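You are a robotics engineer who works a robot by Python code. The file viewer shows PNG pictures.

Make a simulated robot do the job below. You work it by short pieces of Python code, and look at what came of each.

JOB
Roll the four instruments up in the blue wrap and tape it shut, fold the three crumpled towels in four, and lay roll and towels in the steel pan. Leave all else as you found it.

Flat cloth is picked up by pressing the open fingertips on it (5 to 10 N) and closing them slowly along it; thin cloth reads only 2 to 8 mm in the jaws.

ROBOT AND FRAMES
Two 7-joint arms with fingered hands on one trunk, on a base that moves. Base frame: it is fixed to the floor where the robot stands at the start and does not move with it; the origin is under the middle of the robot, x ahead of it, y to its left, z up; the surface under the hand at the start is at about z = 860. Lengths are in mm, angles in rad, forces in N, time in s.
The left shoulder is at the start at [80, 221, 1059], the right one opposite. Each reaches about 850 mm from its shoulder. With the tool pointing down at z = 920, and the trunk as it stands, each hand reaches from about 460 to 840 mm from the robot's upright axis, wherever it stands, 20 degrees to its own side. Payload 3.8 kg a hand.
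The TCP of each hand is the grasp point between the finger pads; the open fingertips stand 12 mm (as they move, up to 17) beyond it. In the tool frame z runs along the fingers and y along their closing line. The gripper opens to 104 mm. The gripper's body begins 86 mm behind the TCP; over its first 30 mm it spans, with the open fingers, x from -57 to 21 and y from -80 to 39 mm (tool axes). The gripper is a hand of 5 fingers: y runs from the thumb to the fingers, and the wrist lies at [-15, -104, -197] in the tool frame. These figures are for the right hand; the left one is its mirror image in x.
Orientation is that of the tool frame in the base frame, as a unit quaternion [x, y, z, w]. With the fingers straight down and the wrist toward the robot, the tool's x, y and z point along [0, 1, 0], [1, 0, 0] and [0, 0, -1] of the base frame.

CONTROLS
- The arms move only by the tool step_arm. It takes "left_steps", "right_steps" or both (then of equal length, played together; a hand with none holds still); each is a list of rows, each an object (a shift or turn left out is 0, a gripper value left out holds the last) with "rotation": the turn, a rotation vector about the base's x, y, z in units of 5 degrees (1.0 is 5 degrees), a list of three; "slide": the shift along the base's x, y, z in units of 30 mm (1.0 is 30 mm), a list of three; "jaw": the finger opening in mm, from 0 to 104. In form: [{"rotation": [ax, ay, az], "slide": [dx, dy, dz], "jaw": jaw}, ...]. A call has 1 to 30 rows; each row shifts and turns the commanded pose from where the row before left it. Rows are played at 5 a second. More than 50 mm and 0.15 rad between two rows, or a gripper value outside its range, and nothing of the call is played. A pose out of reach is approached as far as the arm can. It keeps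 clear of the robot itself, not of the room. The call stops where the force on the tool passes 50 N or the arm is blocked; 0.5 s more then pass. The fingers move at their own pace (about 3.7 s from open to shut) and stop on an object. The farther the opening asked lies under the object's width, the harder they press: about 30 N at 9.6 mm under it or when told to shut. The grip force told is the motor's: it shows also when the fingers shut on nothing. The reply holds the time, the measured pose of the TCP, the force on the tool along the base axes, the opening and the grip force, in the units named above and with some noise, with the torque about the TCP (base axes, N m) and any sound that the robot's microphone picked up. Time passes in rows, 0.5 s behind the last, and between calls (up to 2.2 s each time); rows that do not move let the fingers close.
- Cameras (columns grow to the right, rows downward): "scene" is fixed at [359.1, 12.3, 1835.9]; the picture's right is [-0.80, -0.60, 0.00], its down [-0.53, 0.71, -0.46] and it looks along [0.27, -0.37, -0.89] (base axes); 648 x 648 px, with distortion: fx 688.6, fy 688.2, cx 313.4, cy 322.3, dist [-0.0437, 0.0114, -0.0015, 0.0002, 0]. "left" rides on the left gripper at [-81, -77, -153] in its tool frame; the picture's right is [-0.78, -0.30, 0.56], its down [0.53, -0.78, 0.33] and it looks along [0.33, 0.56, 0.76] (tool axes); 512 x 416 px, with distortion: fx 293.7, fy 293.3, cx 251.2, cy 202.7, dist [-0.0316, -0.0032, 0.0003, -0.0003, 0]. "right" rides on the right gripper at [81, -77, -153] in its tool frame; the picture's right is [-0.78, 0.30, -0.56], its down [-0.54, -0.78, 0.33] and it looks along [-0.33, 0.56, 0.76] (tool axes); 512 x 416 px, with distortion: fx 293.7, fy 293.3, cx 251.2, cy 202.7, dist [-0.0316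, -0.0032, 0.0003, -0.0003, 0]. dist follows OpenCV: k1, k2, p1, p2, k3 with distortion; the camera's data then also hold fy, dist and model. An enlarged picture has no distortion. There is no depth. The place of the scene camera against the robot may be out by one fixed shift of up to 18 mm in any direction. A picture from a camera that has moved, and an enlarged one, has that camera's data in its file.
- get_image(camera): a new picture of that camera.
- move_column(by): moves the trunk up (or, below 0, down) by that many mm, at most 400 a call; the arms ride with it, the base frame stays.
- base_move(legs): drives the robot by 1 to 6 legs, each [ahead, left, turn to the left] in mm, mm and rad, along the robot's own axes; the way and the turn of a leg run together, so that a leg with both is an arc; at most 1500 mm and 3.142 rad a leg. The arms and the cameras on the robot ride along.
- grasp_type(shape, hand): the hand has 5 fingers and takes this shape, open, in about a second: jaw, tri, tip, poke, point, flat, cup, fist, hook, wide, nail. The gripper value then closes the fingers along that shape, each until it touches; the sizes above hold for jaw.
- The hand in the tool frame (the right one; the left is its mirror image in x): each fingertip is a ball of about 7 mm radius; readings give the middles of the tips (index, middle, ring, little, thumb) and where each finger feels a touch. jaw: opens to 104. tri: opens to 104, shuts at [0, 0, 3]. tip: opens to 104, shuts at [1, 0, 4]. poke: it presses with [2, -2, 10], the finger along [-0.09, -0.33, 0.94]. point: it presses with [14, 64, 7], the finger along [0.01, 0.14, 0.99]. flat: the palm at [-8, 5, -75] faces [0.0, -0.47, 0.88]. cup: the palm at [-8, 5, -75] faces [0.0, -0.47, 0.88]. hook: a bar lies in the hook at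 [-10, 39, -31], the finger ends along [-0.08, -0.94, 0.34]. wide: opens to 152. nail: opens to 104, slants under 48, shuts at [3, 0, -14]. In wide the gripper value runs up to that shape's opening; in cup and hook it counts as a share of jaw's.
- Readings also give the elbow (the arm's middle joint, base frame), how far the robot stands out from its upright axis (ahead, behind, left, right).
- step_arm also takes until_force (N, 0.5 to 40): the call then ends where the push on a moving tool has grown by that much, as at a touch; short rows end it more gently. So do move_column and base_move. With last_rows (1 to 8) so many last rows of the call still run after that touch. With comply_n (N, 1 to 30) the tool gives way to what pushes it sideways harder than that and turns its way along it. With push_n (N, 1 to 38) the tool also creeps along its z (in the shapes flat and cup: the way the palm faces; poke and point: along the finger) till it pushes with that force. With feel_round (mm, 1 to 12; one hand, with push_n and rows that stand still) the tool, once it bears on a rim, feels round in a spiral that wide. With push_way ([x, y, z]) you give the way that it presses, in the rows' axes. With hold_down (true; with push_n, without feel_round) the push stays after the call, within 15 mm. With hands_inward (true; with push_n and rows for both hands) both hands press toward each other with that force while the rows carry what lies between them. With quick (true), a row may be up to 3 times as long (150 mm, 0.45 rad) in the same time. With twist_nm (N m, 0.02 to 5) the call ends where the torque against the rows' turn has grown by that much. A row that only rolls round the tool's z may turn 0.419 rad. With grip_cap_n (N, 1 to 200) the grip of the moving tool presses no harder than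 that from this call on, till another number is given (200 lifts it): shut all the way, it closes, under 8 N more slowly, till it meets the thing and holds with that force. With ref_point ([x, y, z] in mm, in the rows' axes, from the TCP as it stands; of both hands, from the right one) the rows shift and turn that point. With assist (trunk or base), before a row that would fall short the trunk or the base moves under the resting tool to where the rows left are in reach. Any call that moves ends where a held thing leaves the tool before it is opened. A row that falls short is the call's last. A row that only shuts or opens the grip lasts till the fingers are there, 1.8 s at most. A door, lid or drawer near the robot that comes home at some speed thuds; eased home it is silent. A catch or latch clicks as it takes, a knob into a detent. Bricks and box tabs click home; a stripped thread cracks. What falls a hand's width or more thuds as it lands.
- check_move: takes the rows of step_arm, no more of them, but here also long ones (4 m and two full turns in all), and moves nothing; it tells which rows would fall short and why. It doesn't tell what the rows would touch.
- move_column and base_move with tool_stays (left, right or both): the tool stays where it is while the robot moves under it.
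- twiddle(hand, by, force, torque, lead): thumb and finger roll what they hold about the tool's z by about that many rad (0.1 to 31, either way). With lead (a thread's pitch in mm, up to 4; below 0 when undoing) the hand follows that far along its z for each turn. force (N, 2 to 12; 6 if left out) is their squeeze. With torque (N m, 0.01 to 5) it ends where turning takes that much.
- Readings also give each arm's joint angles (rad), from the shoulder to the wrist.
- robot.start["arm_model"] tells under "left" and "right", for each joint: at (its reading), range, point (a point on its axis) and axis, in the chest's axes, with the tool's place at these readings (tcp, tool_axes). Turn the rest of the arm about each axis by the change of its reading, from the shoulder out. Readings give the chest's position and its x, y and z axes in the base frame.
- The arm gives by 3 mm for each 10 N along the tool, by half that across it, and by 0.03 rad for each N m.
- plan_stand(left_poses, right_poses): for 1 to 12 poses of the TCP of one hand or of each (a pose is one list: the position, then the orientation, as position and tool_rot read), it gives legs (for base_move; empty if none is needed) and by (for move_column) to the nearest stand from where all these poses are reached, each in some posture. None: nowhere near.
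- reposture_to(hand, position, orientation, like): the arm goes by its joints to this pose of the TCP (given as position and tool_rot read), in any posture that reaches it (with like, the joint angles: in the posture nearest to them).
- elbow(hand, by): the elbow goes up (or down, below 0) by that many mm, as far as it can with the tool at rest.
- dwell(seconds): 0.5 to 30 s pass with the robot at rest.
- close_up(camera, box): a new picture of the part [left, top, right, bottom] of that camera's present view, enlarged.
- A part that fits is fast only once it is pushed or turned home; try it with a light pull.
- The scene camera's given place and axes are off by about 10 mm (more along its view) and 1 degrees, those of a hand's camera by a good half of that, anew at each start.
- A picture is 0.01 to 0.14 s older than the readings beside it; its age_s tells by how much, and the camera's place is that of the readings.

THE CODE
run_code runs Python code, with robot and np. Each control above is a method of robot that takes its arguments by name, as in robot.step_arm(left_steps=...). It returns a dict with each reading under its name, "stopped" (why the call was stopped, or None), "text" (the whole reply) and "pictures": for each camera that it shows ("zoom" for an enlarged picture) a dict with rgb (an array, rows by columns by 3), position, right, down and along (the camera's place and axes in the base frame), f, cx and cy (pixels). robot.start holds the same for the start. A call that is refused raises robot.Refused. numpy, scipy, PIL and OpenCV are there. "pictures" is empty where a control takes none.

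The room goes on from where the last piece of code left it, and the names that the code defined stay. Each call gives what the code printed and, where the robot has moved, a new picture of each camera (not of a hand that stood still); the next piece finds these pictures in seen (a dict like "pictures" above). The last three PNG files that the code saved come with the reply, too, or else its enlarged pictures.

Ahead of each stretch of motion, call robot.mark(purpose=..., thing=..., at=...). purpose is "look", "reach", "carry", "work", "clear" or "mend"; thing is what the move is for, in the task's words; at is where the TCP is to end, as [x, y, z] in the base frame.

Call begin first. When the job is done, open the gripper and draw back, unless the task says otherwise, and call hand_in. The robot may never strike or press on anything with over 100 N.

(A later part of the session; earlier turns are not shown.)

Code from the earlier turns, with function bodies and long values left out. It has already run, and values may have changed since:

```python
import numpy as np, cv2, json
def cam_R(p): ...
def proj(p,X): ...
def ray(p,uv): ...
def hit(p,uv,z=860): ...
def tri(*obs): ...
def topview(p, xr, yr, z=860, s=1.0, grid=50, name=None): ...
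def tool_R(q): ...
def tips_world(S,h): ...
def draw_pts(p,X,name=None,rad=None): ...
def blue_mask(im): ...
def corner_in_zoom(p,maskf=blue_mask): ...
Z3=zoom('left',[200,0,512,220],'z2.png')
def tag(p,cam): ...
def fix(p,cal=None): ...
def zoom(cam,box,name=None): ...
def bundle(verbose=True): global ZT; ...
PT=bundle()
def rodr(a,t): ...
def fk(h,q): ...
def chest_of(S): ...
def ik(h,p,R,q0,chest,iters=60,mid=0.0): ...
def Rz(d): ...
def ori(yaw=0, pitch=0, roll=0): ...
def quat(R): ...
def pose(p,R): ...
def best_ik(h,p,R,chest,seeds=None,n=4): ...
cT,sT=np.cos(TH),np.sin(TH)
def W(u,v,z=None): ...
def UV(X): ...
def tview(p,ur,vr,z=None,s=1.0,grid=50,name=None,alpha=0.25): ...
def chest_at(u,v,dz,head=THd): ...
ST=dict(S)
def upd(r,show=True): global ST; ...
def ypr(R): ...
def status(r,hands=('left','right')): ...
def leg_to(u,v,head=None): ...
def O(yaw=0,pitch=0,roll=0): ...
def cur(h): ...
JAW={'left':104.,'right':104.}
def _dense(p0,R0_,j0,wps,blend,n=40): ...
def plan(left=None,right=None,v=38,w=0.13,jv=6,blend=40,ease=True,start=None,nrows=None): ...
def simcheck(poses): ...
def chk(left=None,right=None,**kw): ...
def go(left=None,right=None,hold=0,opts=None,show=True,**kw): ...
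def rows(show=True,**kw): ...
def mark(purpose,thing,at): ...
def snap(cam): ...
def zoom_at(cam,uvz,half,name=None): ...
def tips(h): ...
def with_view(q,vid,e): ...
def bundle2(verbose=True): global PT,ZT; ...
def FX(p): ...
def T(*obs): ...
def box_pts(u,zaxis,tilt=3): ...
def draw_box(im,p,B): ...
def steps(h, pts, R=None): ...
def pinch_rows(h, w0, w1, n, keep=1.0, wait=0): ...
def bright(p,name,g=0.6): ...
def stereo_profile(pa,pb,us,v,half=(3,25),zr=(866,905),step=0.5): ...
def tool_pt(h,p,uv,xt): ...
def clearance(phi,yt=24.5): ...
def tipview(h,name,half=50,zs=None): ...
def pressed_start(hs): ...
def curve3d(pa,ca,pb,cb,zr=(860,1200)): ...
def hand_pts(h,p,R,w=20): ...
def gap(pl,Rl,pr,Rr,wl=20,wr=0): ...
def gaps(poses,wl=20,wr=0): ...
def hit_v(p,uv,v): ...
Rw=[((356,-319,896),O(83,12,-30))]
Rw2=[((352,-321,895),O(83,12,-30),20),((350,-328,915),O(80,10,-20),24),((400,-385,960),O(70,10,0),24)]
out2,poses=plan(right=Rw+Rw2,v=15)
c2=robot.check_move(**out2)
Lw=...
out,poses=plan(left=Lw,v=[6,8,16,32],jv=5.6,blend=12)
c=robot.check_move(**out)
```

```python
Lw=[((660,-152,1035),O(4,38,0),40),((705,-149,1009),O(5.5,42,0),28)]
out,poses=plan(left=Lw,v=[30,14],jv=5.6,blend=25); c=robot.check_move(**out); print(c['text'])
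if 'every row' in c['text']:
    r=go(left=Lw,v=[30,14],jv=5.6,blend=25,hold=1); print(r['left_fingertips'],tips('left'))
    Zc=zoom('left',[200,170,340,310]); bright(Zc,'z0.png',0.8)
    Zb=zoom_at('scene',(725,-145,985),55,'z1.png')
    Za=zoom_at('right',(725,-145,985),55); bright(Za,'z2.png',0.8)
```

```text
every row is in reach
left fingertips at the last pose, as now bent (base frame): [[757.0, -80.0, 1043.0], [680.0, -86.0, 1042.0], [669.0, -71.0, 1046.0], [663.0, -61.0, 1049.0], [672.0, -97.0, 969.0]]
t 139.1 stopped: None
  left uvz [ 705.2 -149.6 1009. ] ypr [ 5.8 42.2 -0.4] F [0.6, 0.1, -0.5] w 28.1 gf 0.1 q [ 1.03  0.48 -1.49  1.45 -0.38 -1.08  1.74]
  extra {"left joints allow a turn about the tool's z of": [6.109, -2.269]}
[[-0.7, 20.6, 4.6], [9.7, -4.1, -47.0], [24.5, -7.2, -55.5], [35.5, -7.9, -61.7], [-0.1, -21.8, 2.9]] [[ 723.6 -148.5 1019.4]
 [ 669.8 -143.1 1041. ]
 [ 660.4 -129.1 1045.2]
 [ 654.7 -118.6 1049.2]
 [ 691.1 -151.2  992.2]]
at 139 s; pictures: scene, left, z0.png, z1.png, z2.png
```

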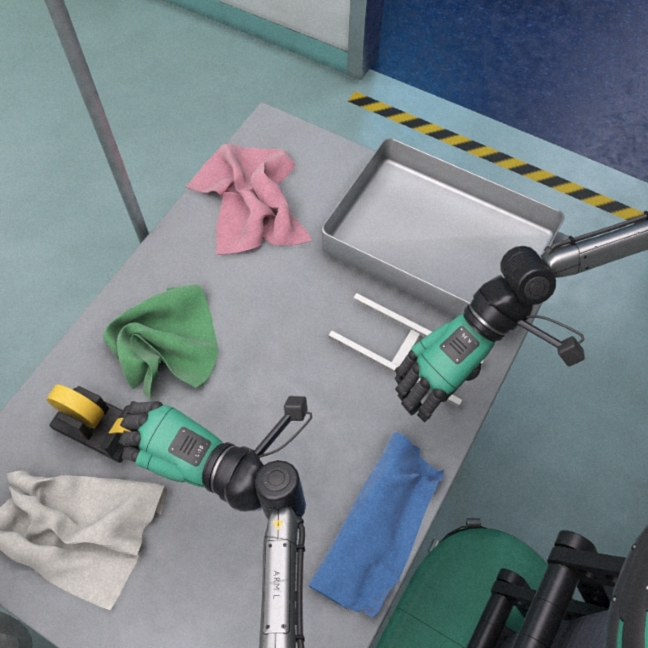

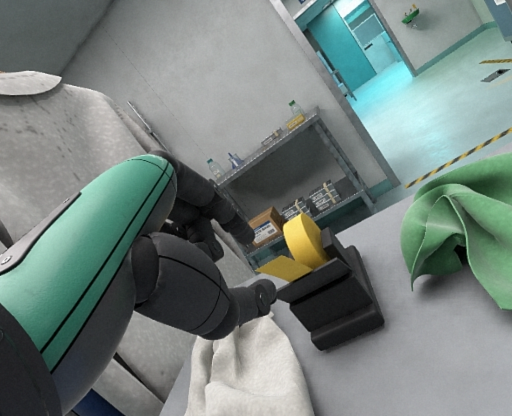

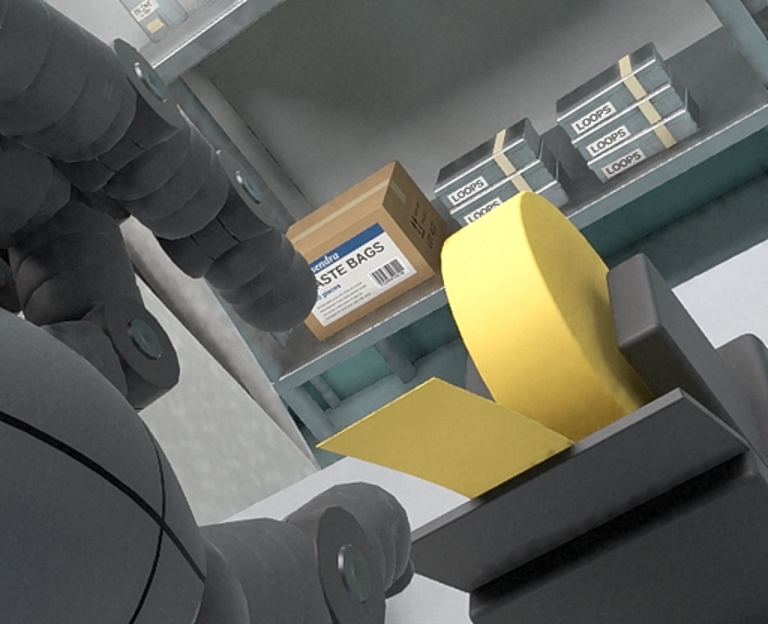

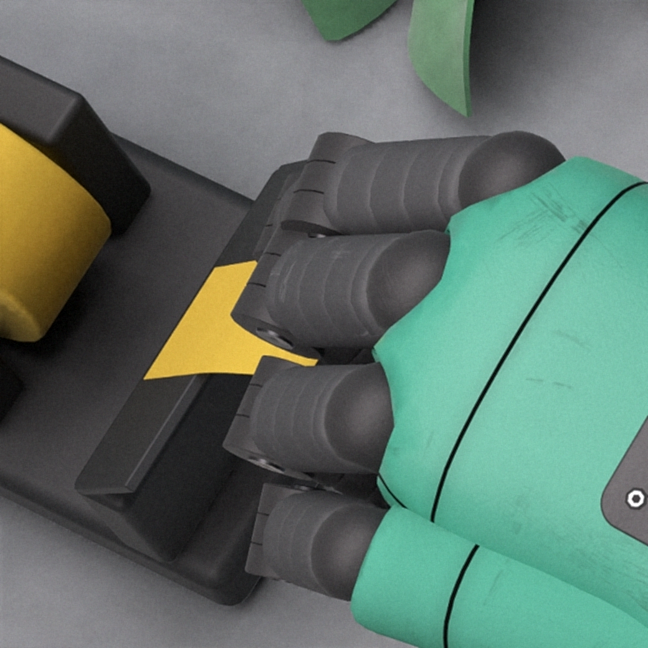

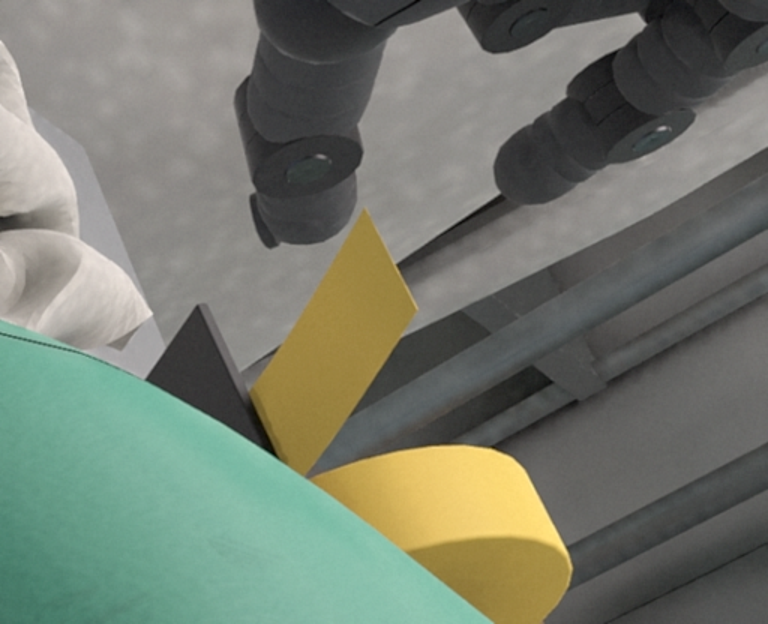

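```python
def tool_of(h,X): t,R=cur(h); return (R.T@(np.asarray(X)-t)).round(1)
def shift_to(p,uvs,Xs):
    # shift camera p sideways so that the known points Xs fall on the pixels uvs
    q=dict(fix(p)); e=[]
    for u,X in zip(uvs,Xs):
        d=ray(q,u); w=X-q['position']; e.append(w-d*(w@d))
    q['position']=q['position']+np.mean(e,0); print('shift',np.round(e,1).tolist()); return q
tl=tips_world(ST,'left'); k=1/1.5
qa=shift_to(Za,[(303*k,197*k),(538*k,165*k)],[tl[4],tl[0]])
for n,ul,ur in [('endL',(317,447),(365,208)),('endR',(435,378),(417,311)),('rootL',(473,498),(250,395))]:
    X,res=tri((fix(Zc),np.array(ul)*k),(qa,np.array(ur)*k)); print(n,tool_of('left',X),UV(X).round(1),res)
print([tool_of('left',PT[n]) for n in ['tapeL','tapeR','bladeL','bladeR']])
print('tape root on blade',T((Zb,(143,380)),(Z3,(185,290))))
```

```text
shift [[6.7, -7.0, -0.0], [6.8, -7.5, 0.4]]
endL [16.1  5.8 29.7] [ 727.8 -131.4  990.8] [0.7 0.7]
endR [-7.6  6.5 31.4] [ 731.8 -154.8  990.1] [0.5 0.5]
rootL [16.2  4.  85.7] [ 763.9 -128.   948.1] [0.6 0.6]
[array([14.3, -0.6, 23.5]), array([-9.7, -0.5, 24. ]), array([37.6, -2.8, 78.2]), array([-31.4,  -2.4,  76.7])]
tape root on blade (array([ 773.6, -128.7,  924.2]), array([1., 1.]))
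at 139 s; pictures: none, as the robot has not moved
```

```python
t,R=cur('left'); tgt=UV(t+R@np.array([3.5,5,34.5]))
mark('reach','tape',tgt)
r=go(left=[(tgt,None,22)],v=9,show=False)
r=rows(left_steps=[{'jaw':0},{},{}],grip_cap_n=12); print(r['left_fingertips'])
Zc=zoom('left',[200,190,340,330]); bright(Zc,'z0.png',0.8)
Za=zoom_at('right',(735,-145,980),55); bright(Za,'z2.png',0.8)
```

```text
t 142.3 stopped: None
  left uvz [ 731.5 -144.   986.8] ypr [ 5.7 42.2 -0.4] F [0.6, -0.3, -0.4] w 0.0 gf 12.0 q [ 1.03  0.4  -1.51  1.27 -0.42 -0.98  1.81]
  extra {'left_mean force': [0.59, -0.13, -0.56], 'right_mean force': [0.2, -0.2, -0.17], "left joints allow a turn about the tool's z of": [2.793, -1.571]}
[[-0.7, 5.2, 4.9], [9.2, -3.6, -49.9], [25.1, -7.4, -58.4], [36.3, -7.4, -64.0], [-0.1, -6.4, 4.1]]
at 142 s; pictures: scene, left, z0.png, z2.png
```

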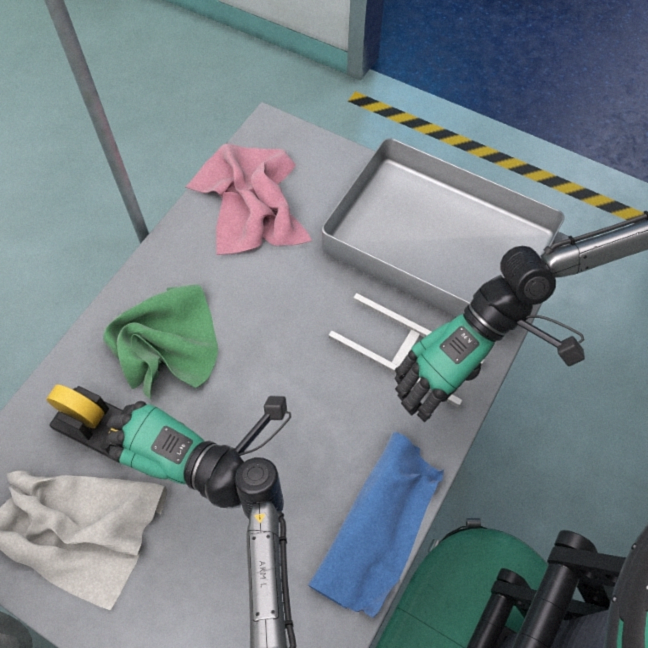

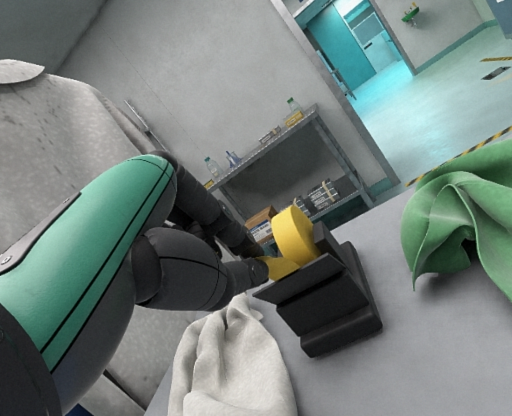

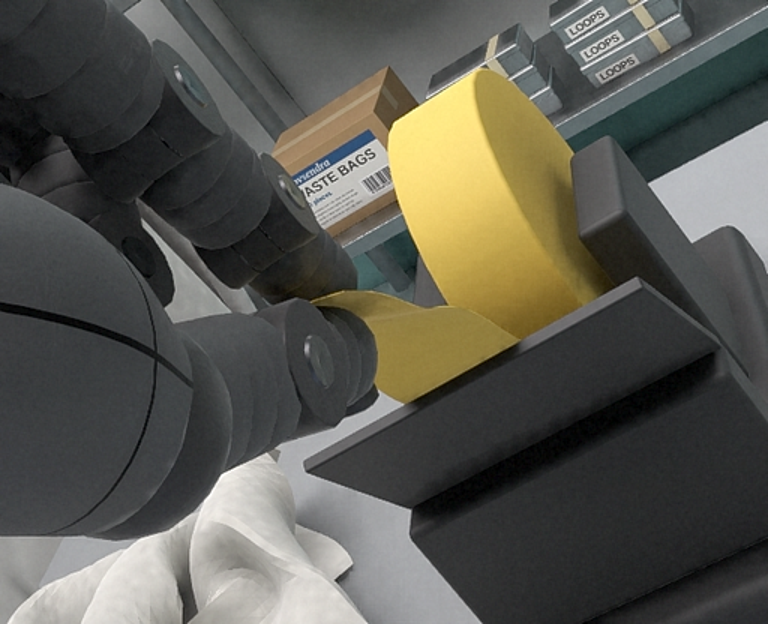

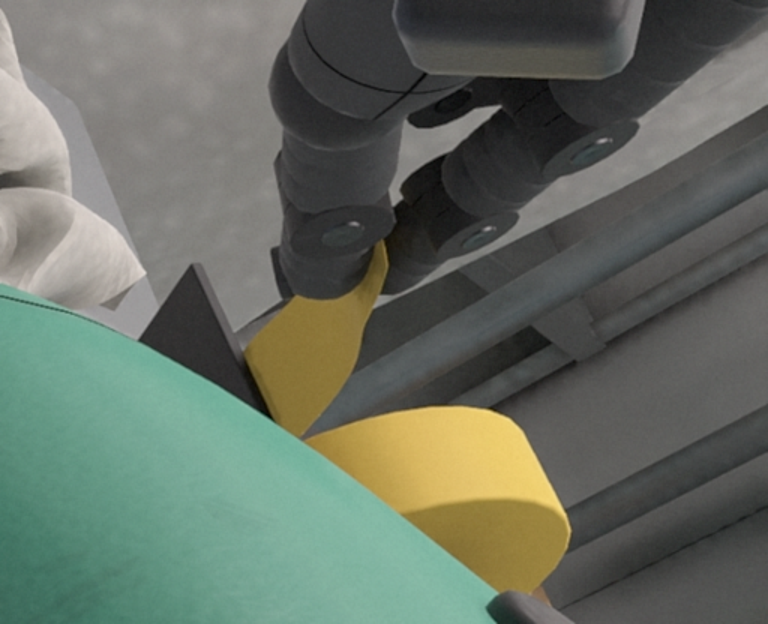

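```python
Lw=[((745,-142,996),O(5.5,28,0)),((762,-140,1003),O(5.5,14,0)),((774,-139,1014),O(5.5,8,0)),((775,-139,1036),O(5.5,8,0))]
out,poses=plan(left=Lw,v=5,blend=8); c=robot.check_move(**out); print(c['text'])
```

```text
every row is in reach
left fingertips at the last pose, as now bent (base frame): [[789.0, -71.0, 1033.0], [772.0, -65.0, 1086.0], [765.0, -50.0, 1094.0], [761.0, -39.0, 1100.0], [777.0, -72.0, 1031.0]]
at 142 s; pictures: scene
```

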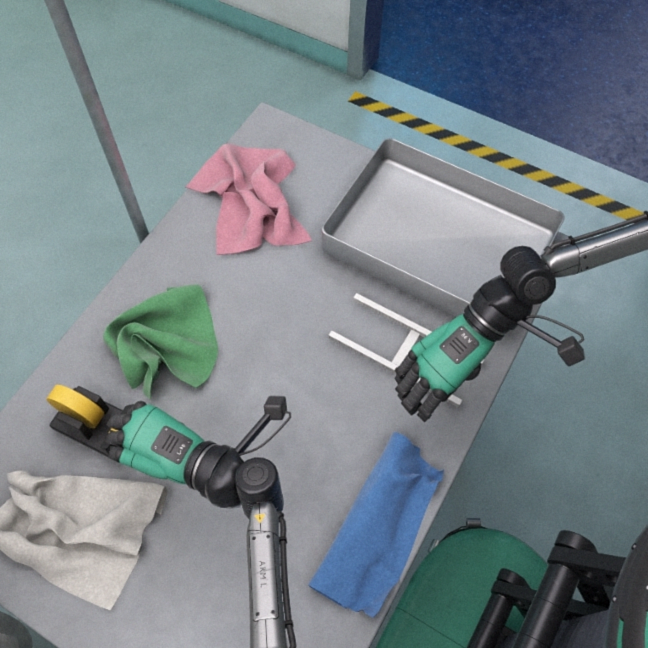

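```python
mark('work','tape (peel the strip off the dispenser)',(775,-139,1036))
r=go(left=Lw,v=5,blend=8,opts=dict(until_force=8))
Zc=zoom('left',[200,190,380,360]); bright(Zc,'z0.png',0.8)
Za=zoom_at('right',(770,-140,990),70); bright(Za,'z2.png',0.8)
```

```text
t 145.9 stopped: None
  left uvz [ 775.1 -138.6 1036.4] ypr [5.9 8.  0.1] F [-0.1, -0.1, -0.2] w 0.0 gf 12.3 q [ 1.32  0.19 -1.34  0.79  0.67 -0.94  0.9 ]
  extra {"left joints allow a turn about the tool's z of": [0.698, -0.524]}
at 146 s; pictures: scene, left, z0.png, z2.png
```

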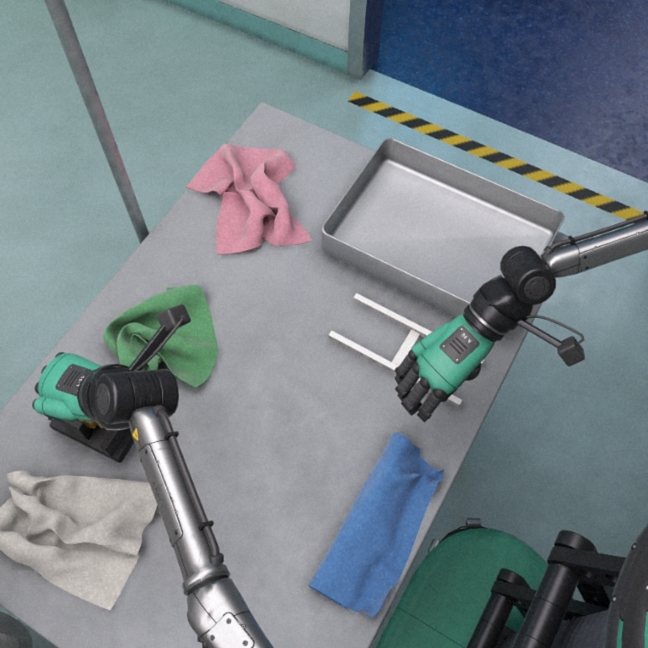

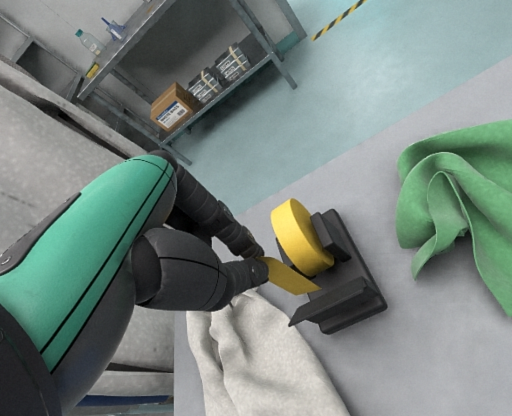

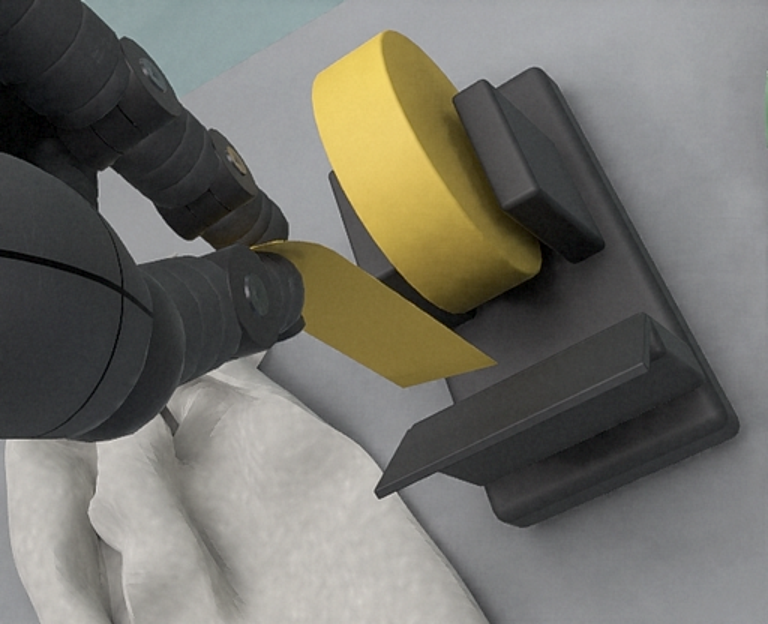

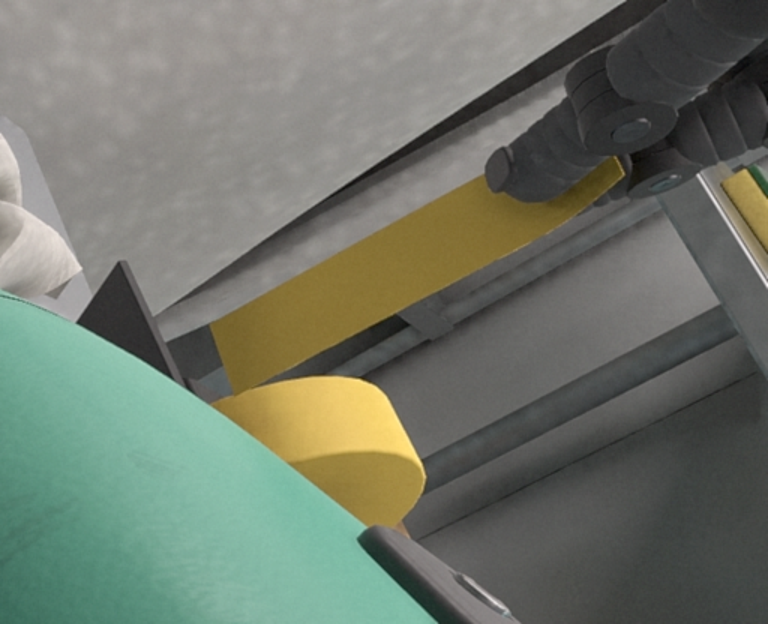

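```python
tl=tips_world(ST,'left')
qa=shift_to(Za,[(540*k,168*k)],[tl[4]])
for n,ul,ur in [('botL',(404,387),(211,324)),('botR',(497,364),(235,394)),('topR',(252,247),(624,172))]:
    X,res=tri((fix(Zc),np.array(ul)*k),(qa,np.array(ur)*k)); print(n,tool_of('left',X),UV(X).round(1),res)
Zb=zoom_at('scene',(390,-235,880),140,'z1.png')
tview(Zb,(300,520),(-380,-80),z=880,s=2.5,grid=20,name='t0.png')
Za=zoom('right',[70,40,270,280]); bright(Za,'z2.png',0.8)
for pt in (0,15,30):
  for yw in (0,-30):
    print(pt,yw,robot.plan_stand(left_poses=[pose(W(318,-245,890),O(yw,pt))])['text'].replace('\n',' '))
```

```text
shift [[5.9, -7.3, -0.8]]
botL [ 13.2 -11.8  79.7] [ 773.2 -125.5  955.8] [0.6 0.6]
botR [ -9.8 -16.6  79.9] [ 770.8 -148.8  955. ] [0.6 0.6]
topR [-8.6 -3.6 -8.3] [ 771.3 -147.6 1044.1] [2.1 2.1]
0 0 legs: [] by: 0.0
0 -30 legs: [] by: 0.0
15 0 legs: [] by: 0.0
15 -30 legs: [] by: 0.0
30 0 legs: [] by: 0.0
30 -30 legs: [] by: 0.0
at 146 s; pictures: scene, z1.png, t0.png, z2.png
```

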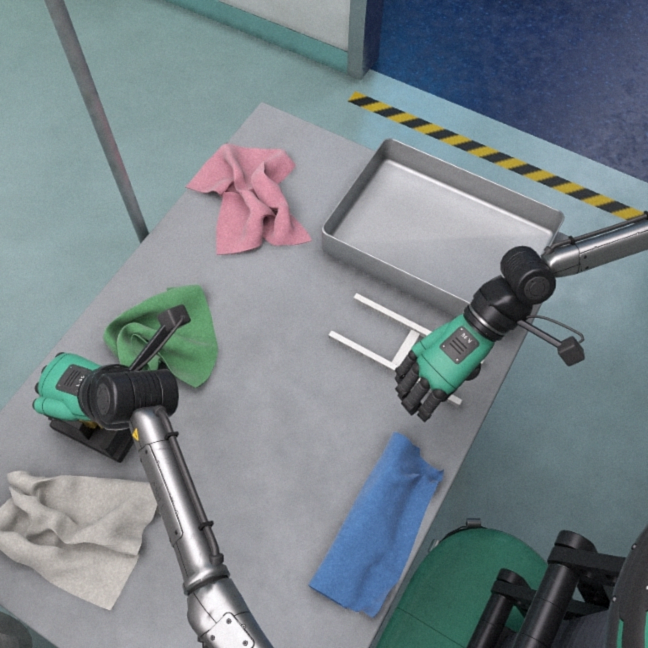

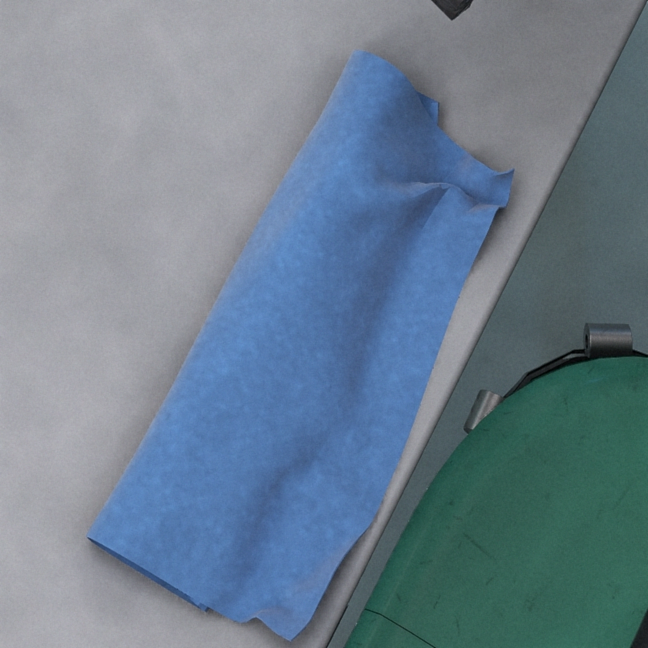

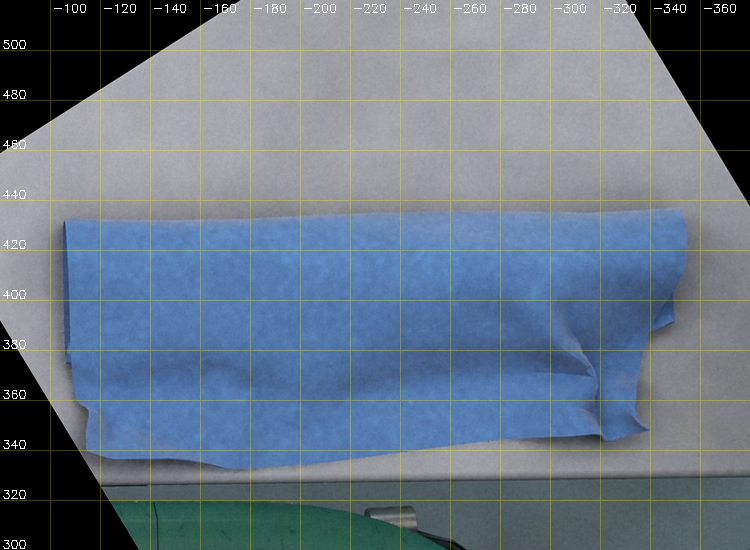

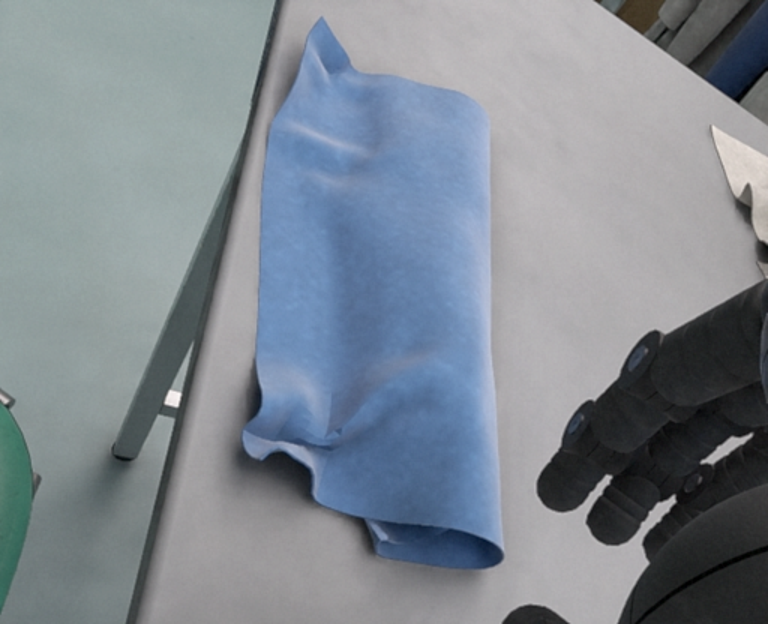

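```python
VT=-240
Lw=[((740,-150,1070),O(4,15,0)),((470,-225,1030),O(-3,32,0)),((366,VT,972),O(-4,40,0)),((362,VT,955),O(-4,40,0)),((345,VT,932),O(-4,42,0)),((330,VT,902),O(-4,44,0))]
out,poses=plan(left=Lw,v=40,blend=20); simcheck(poses); print(gaps(poses,0,25)); print(robot.check_move(**out)['text'])
print(gap(W(330,VT,902),O(-4,44,0),W(396,-243,895),O(80,22,8),0,0))
```

```text
sim left err 0.0 margin 0.29 q [ 0.13  0.51 -1.55  1.93 -1.3  -1.44  1.7 ] elbow [ 103.  109. 1049.]
[275, 261, 231, 195, 163, 135, 112, 92, 85, 90, 103, 90, 87, 91, 105, 115]
every row is in reach
left fingertips at the last pose, as now bent (base frame): [[356.0, -212.0, 903.0], [307.0, -203.0, 943.0], [301.0, -187.0, 946.0], [296.0, -175.0, 949.0], [347.0, -211.0, 894.0]]
36.15097684798774
at 146 s; pictures: scene
```

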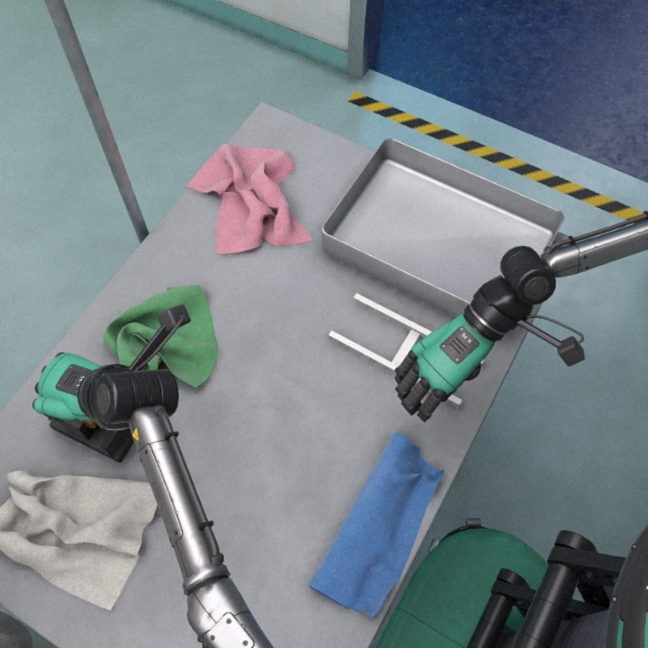

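```python
mark('carry','tape',(366,VT,972))
r=go(left=[((745,-148,1072),O(4,14,0)),((470,-225,1030),O(-3,32,0)),((366,VT,974),O(-4,40,0))],v=[20,38,22],blend=40,hold=1)
Zc=zoom('left',[200,190,380,360]); bright(Zc,'z0.png',0.8)
Za=zoom_at('right',(385,VT,920),90); bright(Za,'z2.png',0.8)
Zb=zoom_at('scene',(390,VT,900),90,'z1.png')
```

```text
t 150.2 stopped: None
  left uvz [ 365.1 -240.2  973.3] ypr [-3.8 40.  -0.1] F [0.7, 0.4, -0.9] w 0.0 gf 12.0 q [ 0.78  0.47 -1.95  2.17 -0.75 -1.81  1.73]
  extra {"left joints allow a turn about the tool's z of": [2.618, -1.222]}
at 150 s; pictures: scene, left, z0.png, z2.png, z1.png
```

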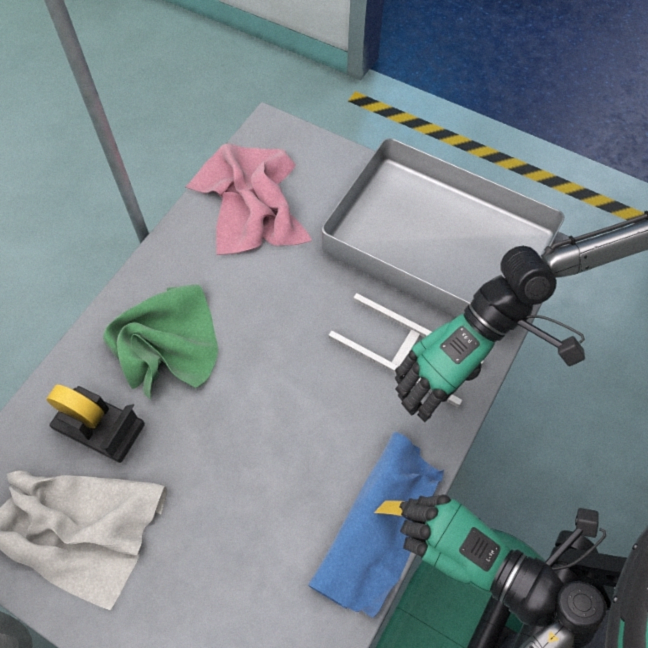

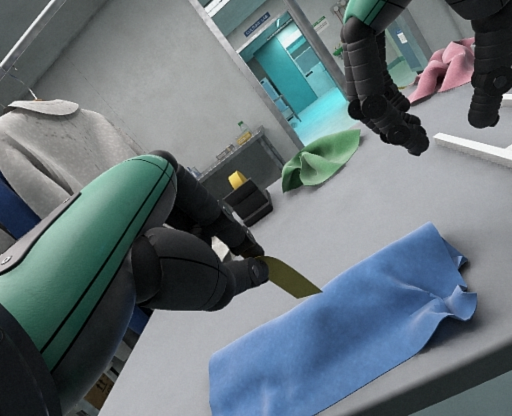

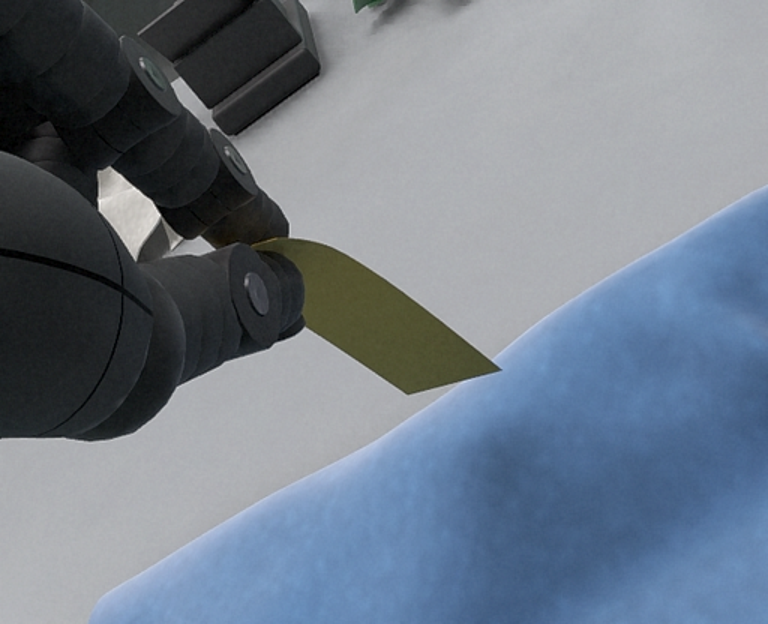

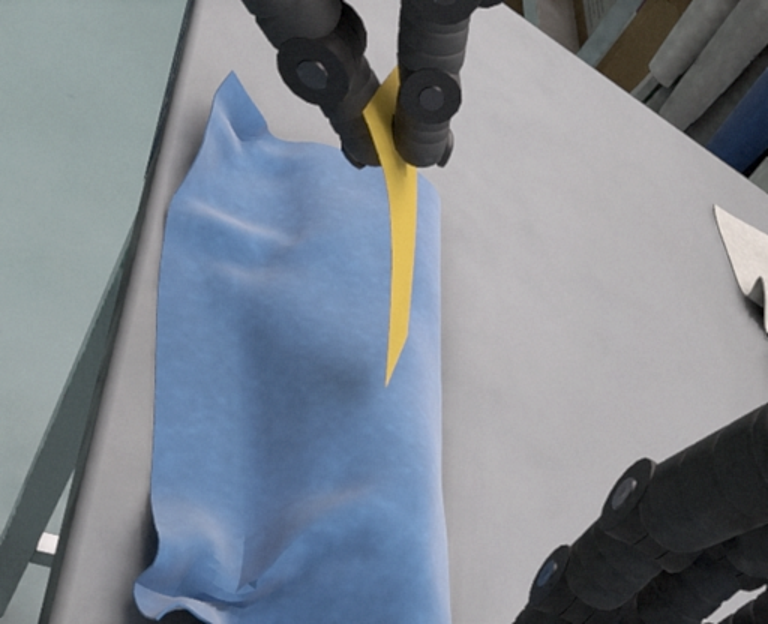

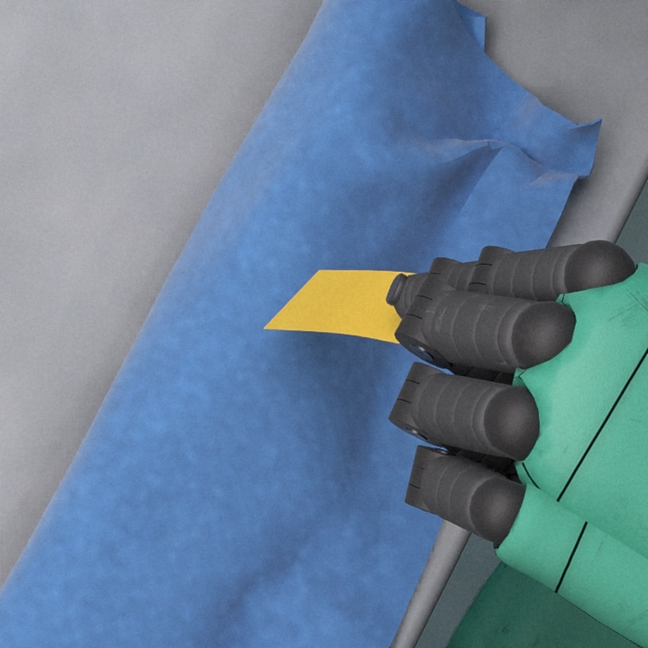

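```python
print(T((Zb,(264,329)),(Za,(408*k,335*k))),T((Zb,(319,270)),(Za,(386*k,387*k))))
print('left',T((Zb,(264,329)),(Zc,(408*k,394*k))),T((Zb,(319,270)),(Zc,(502*k,371*k))))
ZLp=zoom('left',[200,215,490,416]); bright(ZLp,'z0.png',0.9)
def prof2(pa,pb,us,v,hw=(5,22),zr=(864,900)):
    pa=fix(pa); pb=fix(pb); g=[cv2.cvtColor(p['rgb'],cv2.COLOR_RGB2GRAY).astype(np.float32) for p in (pa,pb)]; out=[]
    for u in us:
        best=(-1,)
        U,V=np.meshgrid(np.arange(u-hw[0]-6,u+hw[0]+6.1,.6),np.arange(v-hw[1]-6,v+hw[1]+6.1,.6),indexing='ij')
        for sl in (-0.5,-0.25,0,0.25,0.5,0.8):
          for z in np.arange(zr[0],zr[1],1.):
            X=np.stack([U*cT-V*sT,U*sT+V*cT,z+sl*(U-u)],-1); I=[]
            for p,gg in zip((pa,pb),g):
                a=proj(p,X).astype(np.float32); A=np.log(cv2.remap(gg,a[...,0],a[...,1],1)+5); A=cv2.GaussianBlur(A,(0,0),1.3)-cv2.GaussianBlur(A,(0,0),4); I.append(A-A.mean(1,keepdims=True))
            s=cv2.matchTemplate(I[1][6:-6,6:-6],I[0][10:-10,10:-10],cv2.TM_CCOEFF_NORMED).max()
            if s>best[0]: best=(round(float(s),2),z,sl)
        out.append((u,)+tuple(float(x) for x in best))
    return out
print(prof2(Zb,ZLp,range(352,432,8),-280))
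print(prof2(Zb,Za,range(352,432,8),-280))
```

```text
(array([ 400.7, -227.2,  906.2]), array([2.1, 2.1])) (array([ 395.4, -250.3,  903.3]), array([2.1, 2.1]))
left (array([ 403.3, -229.5,  904.9]), array([1.4, 1.4])) (array([ 397.9, -252.4,  902.3]), array([1., 1.]))
[(352, 0.29, 875.0, -0.25), (360, 0.26, 868.0, -0.5), (368, 0.45, 870.0, 0.8), (376, 0.29, 872.0, 0.8), (384, 0.36, 898.0, -0.5), (392, 0.42, 885.0, -0.5), (400, 0.61, 897.0, 0.0), (408, 0.62, 896.0, 0.5), (416, 0.38, 864.0, -0.25), (424, 0.25, 882.0, -0.25)]
[(352, 0.39, 875.0, -0.5), (360, 0.39, 899.0, -0.25), (368, 0.42, 864.0, -0.5), (376, 0.26, 889.0, -0.25), (384, 0.31, 894.0, 0.8), (392, 0.38, 876.0, 0.0), (400, 0.42, 894.0, 0.0), (408, 0.52, 895.0, 0.0), (416, 0.34, 887.0, -0.5), (424, 0.26, 888.0, -0.5)]
at 150 s; pictures: z0.png
```

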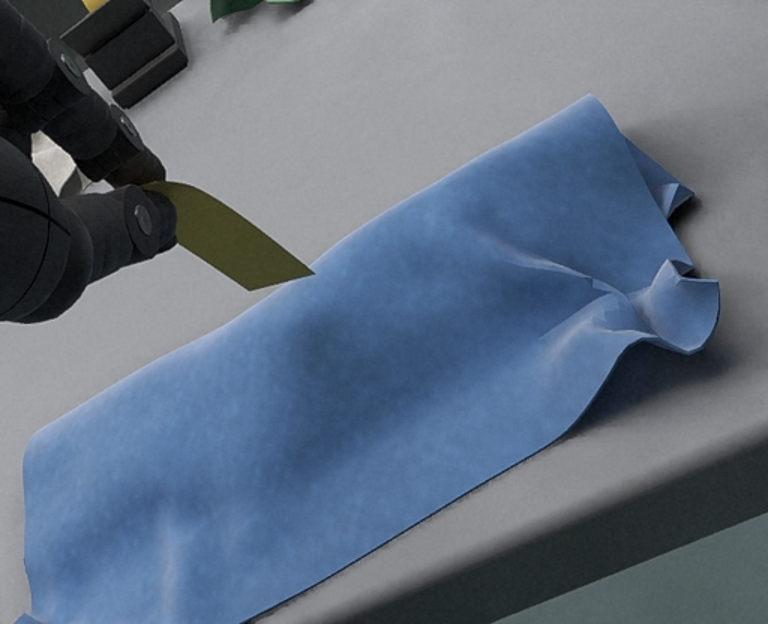

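```python
Lw=[((366,VT,960),O(0,40,0)),((350,VT,941),O(2,43,0)),((335,VT,915),O(2,46,0)),((328,VT,897),O(2,46,0))]
Rw=[((398,-360,958),O(74,16,0),30),((396,-310,952),O(78,24,4),30),((393,-260,940),O(82,32,6),30),((391,-228,925),O(84,34,6),30)]
out,poses=plan(left=Lw,right=Rw,v=[8,14,14,12],blend=10); print(gaps(poses,0,30)); c=robot.check_move(**out); print(c['text'])
```

```text
[89, 86, 79, 71, 64, 54, 46, 40, 36, 31, 30, 32, 35, 37, 37, 38]
every row is in reach
left fingertips at the last pose, as now bent (base frame): [[354.0, -211.0, 898.0], [303.0, -207.0, 937.0], [296.0, -192.0, 940.0], [290.0, -181.0, 942.0], [346.0, -211.0, 889.0]]
right fingertips at the last pose, as now bent (base frame): [[403.0, -176.0, 933.0], [420.0, -175.0, 931.0], [436.0, -176.0, 934.0], [453.0, -181.0, 943.0], [408.0, -208.0, 911.0]]
at 150 s; pictures: scene
```

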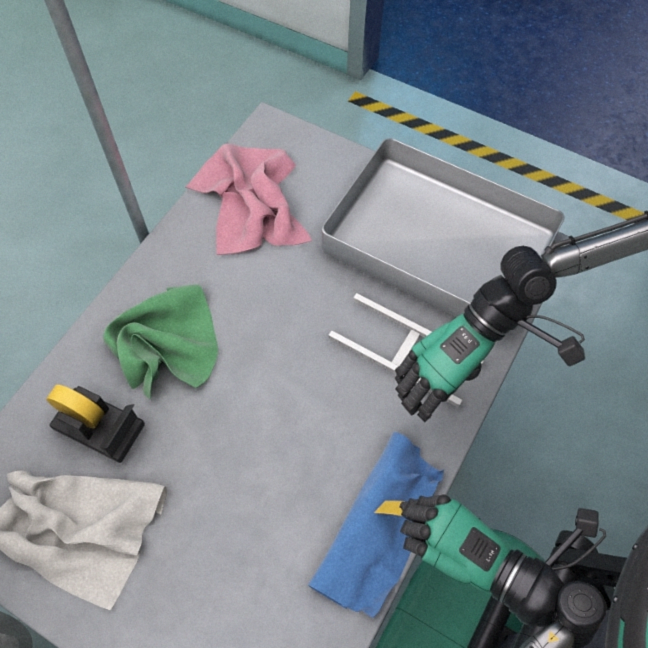

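```python
mark('carry','tape (lay it on the tail)',(328,VT,897))
r=go(left=Lw,right=Rw,v=[8,14,14,12],blend=10,hold=1); print(tips('right'))
Zc=zoom('left',[190,160,390,360]); bright(Zc,'z0.png',0.8)
Za=zoom_at('right',(375,VT,890),70); bright(Za,'z2.png',0.8)
Zb=zoom_at('scene',(380,VT,890),80,'z1.png')
```

```text
t 153.5 stopped: None
  left uvz [ 328.5 -240.5  897. ] ypr [ 1.6 45.9  0.4] F [0.8, 0.3, -0.7] w 0.0 gf 12.3 q [ 0.33  0.41 -1.77  1.84 -1.18 -1.72  1.78]
  right uvz [ 390.2 -228.1  925. ] ypr [83.9 33.7  6.2] F [-0.2, -1.2, -0.5] w 31.2 gf 0.0 q [ 0.37  0.78 -0.93  1.76  2.03 -0.75 -1.39]
  extra {"left joints allow a turn about the tool's z of": [4.887, -0.349], "right joints allow a turn about the tool's z of": [0.524, -2.443]}
[[ 385.8 -207.4  934.8]
 [ 402.6 -207.9  933.1]
 [ 418.  -210.8  935.7]
 [ 435.9 -216.9  944.8]
 [ 387.9 -245.   910.2]]
at 154 s; pictures: scene, right, left, z0.png, z2.png, z1.png
```

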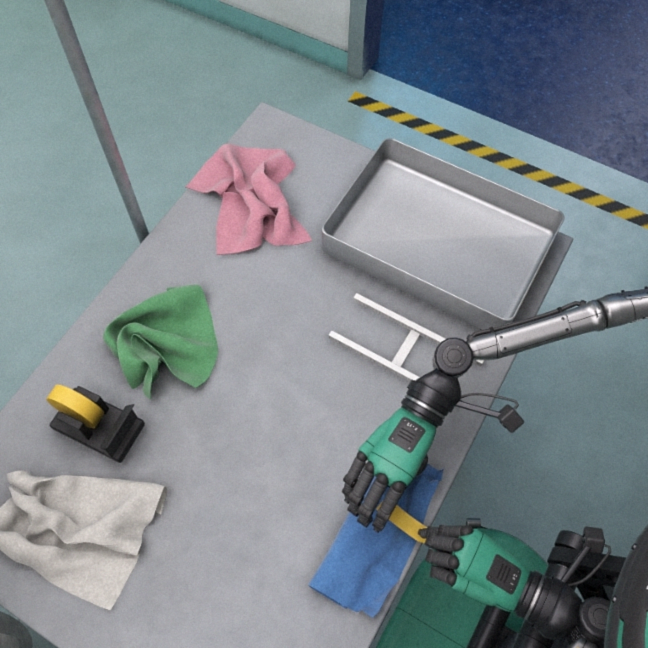

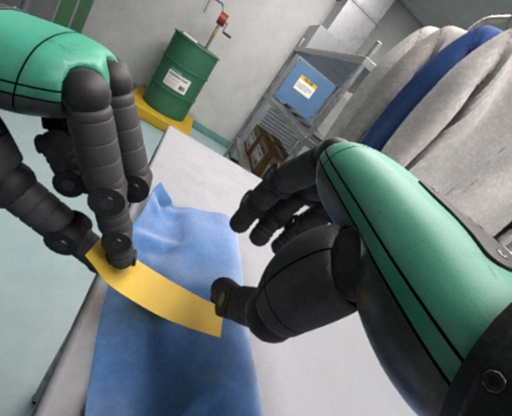

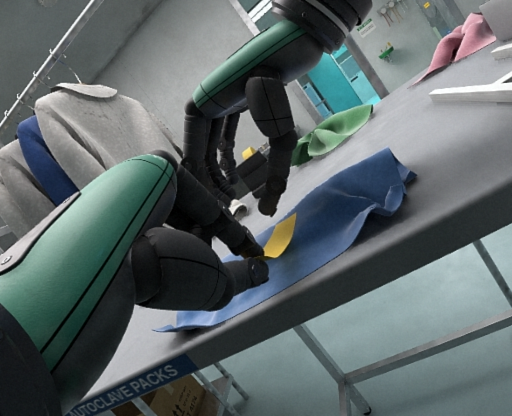

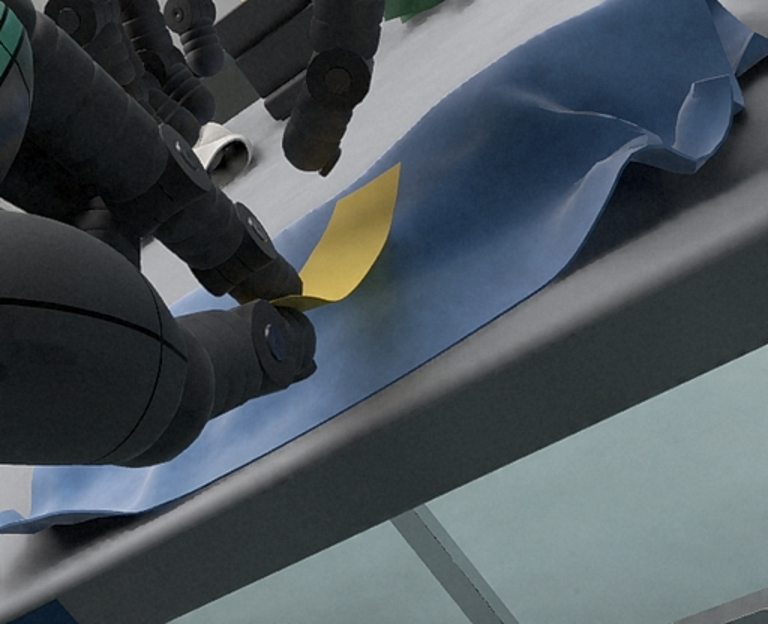

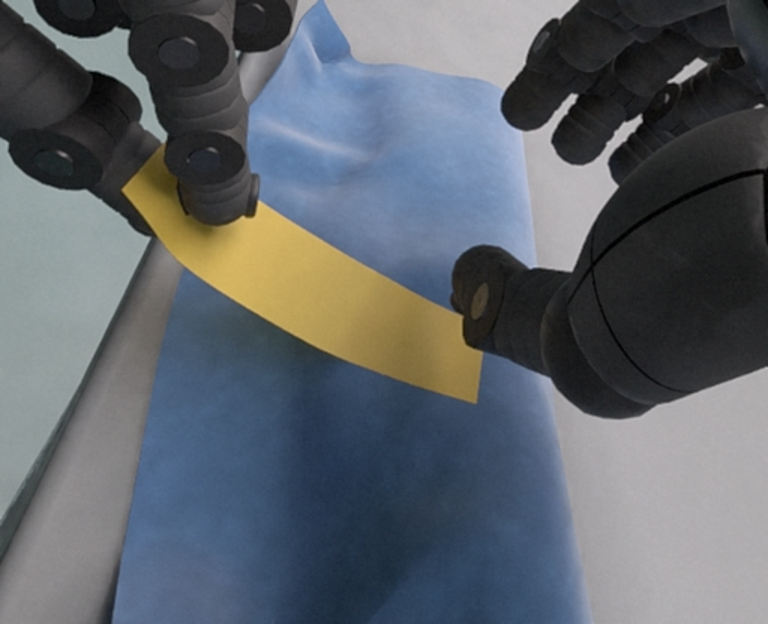

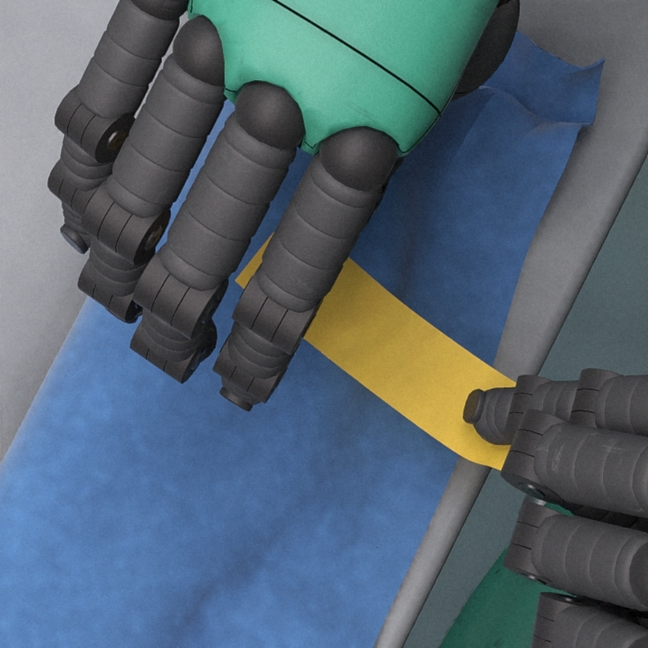

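```python
print('tip before',T((Zb,(236,281)),(Zc,(336*k,201*k))), T((Zc,(400*k,162*k)),(Za,(476*k,403*k))))
r=go(left=[((316,VT,889),O(2,46,0))],v=5,hold=1)
Zc=zoom('left',[190,160,390,360]); bright(Zc,'z0.png',0.8)
Za=zoom_at('right',(375,VT,890),70); bright(Za,'z2.png',0.8)
Zb=zoom_at('scene',(380,VT,890),80,'z1.png')
```

```text
tip before (array([ 403.4, -238.7,  888.6]), array([0.5, 0.5])) (array([ 396.7, -262.1,  891.3]), array([1.6, 1.6]))
t 155.4 stopped: None
  left uvz [ 316.1 -239.4  889. ] ypr [ 1.8 45.9  0.3] F [1.2, 0.2, -0.7] w 0.0 gf 12.0 q [ 0.49  0.35 -1.98  1.81 -1.04 -1.88  1.87]
  extra {"left joints allow a turn about the tool's z of": [0.0, -0.349]}
at 155 s; pictures: scene, left, z0.png, z2.png, z1.png
```

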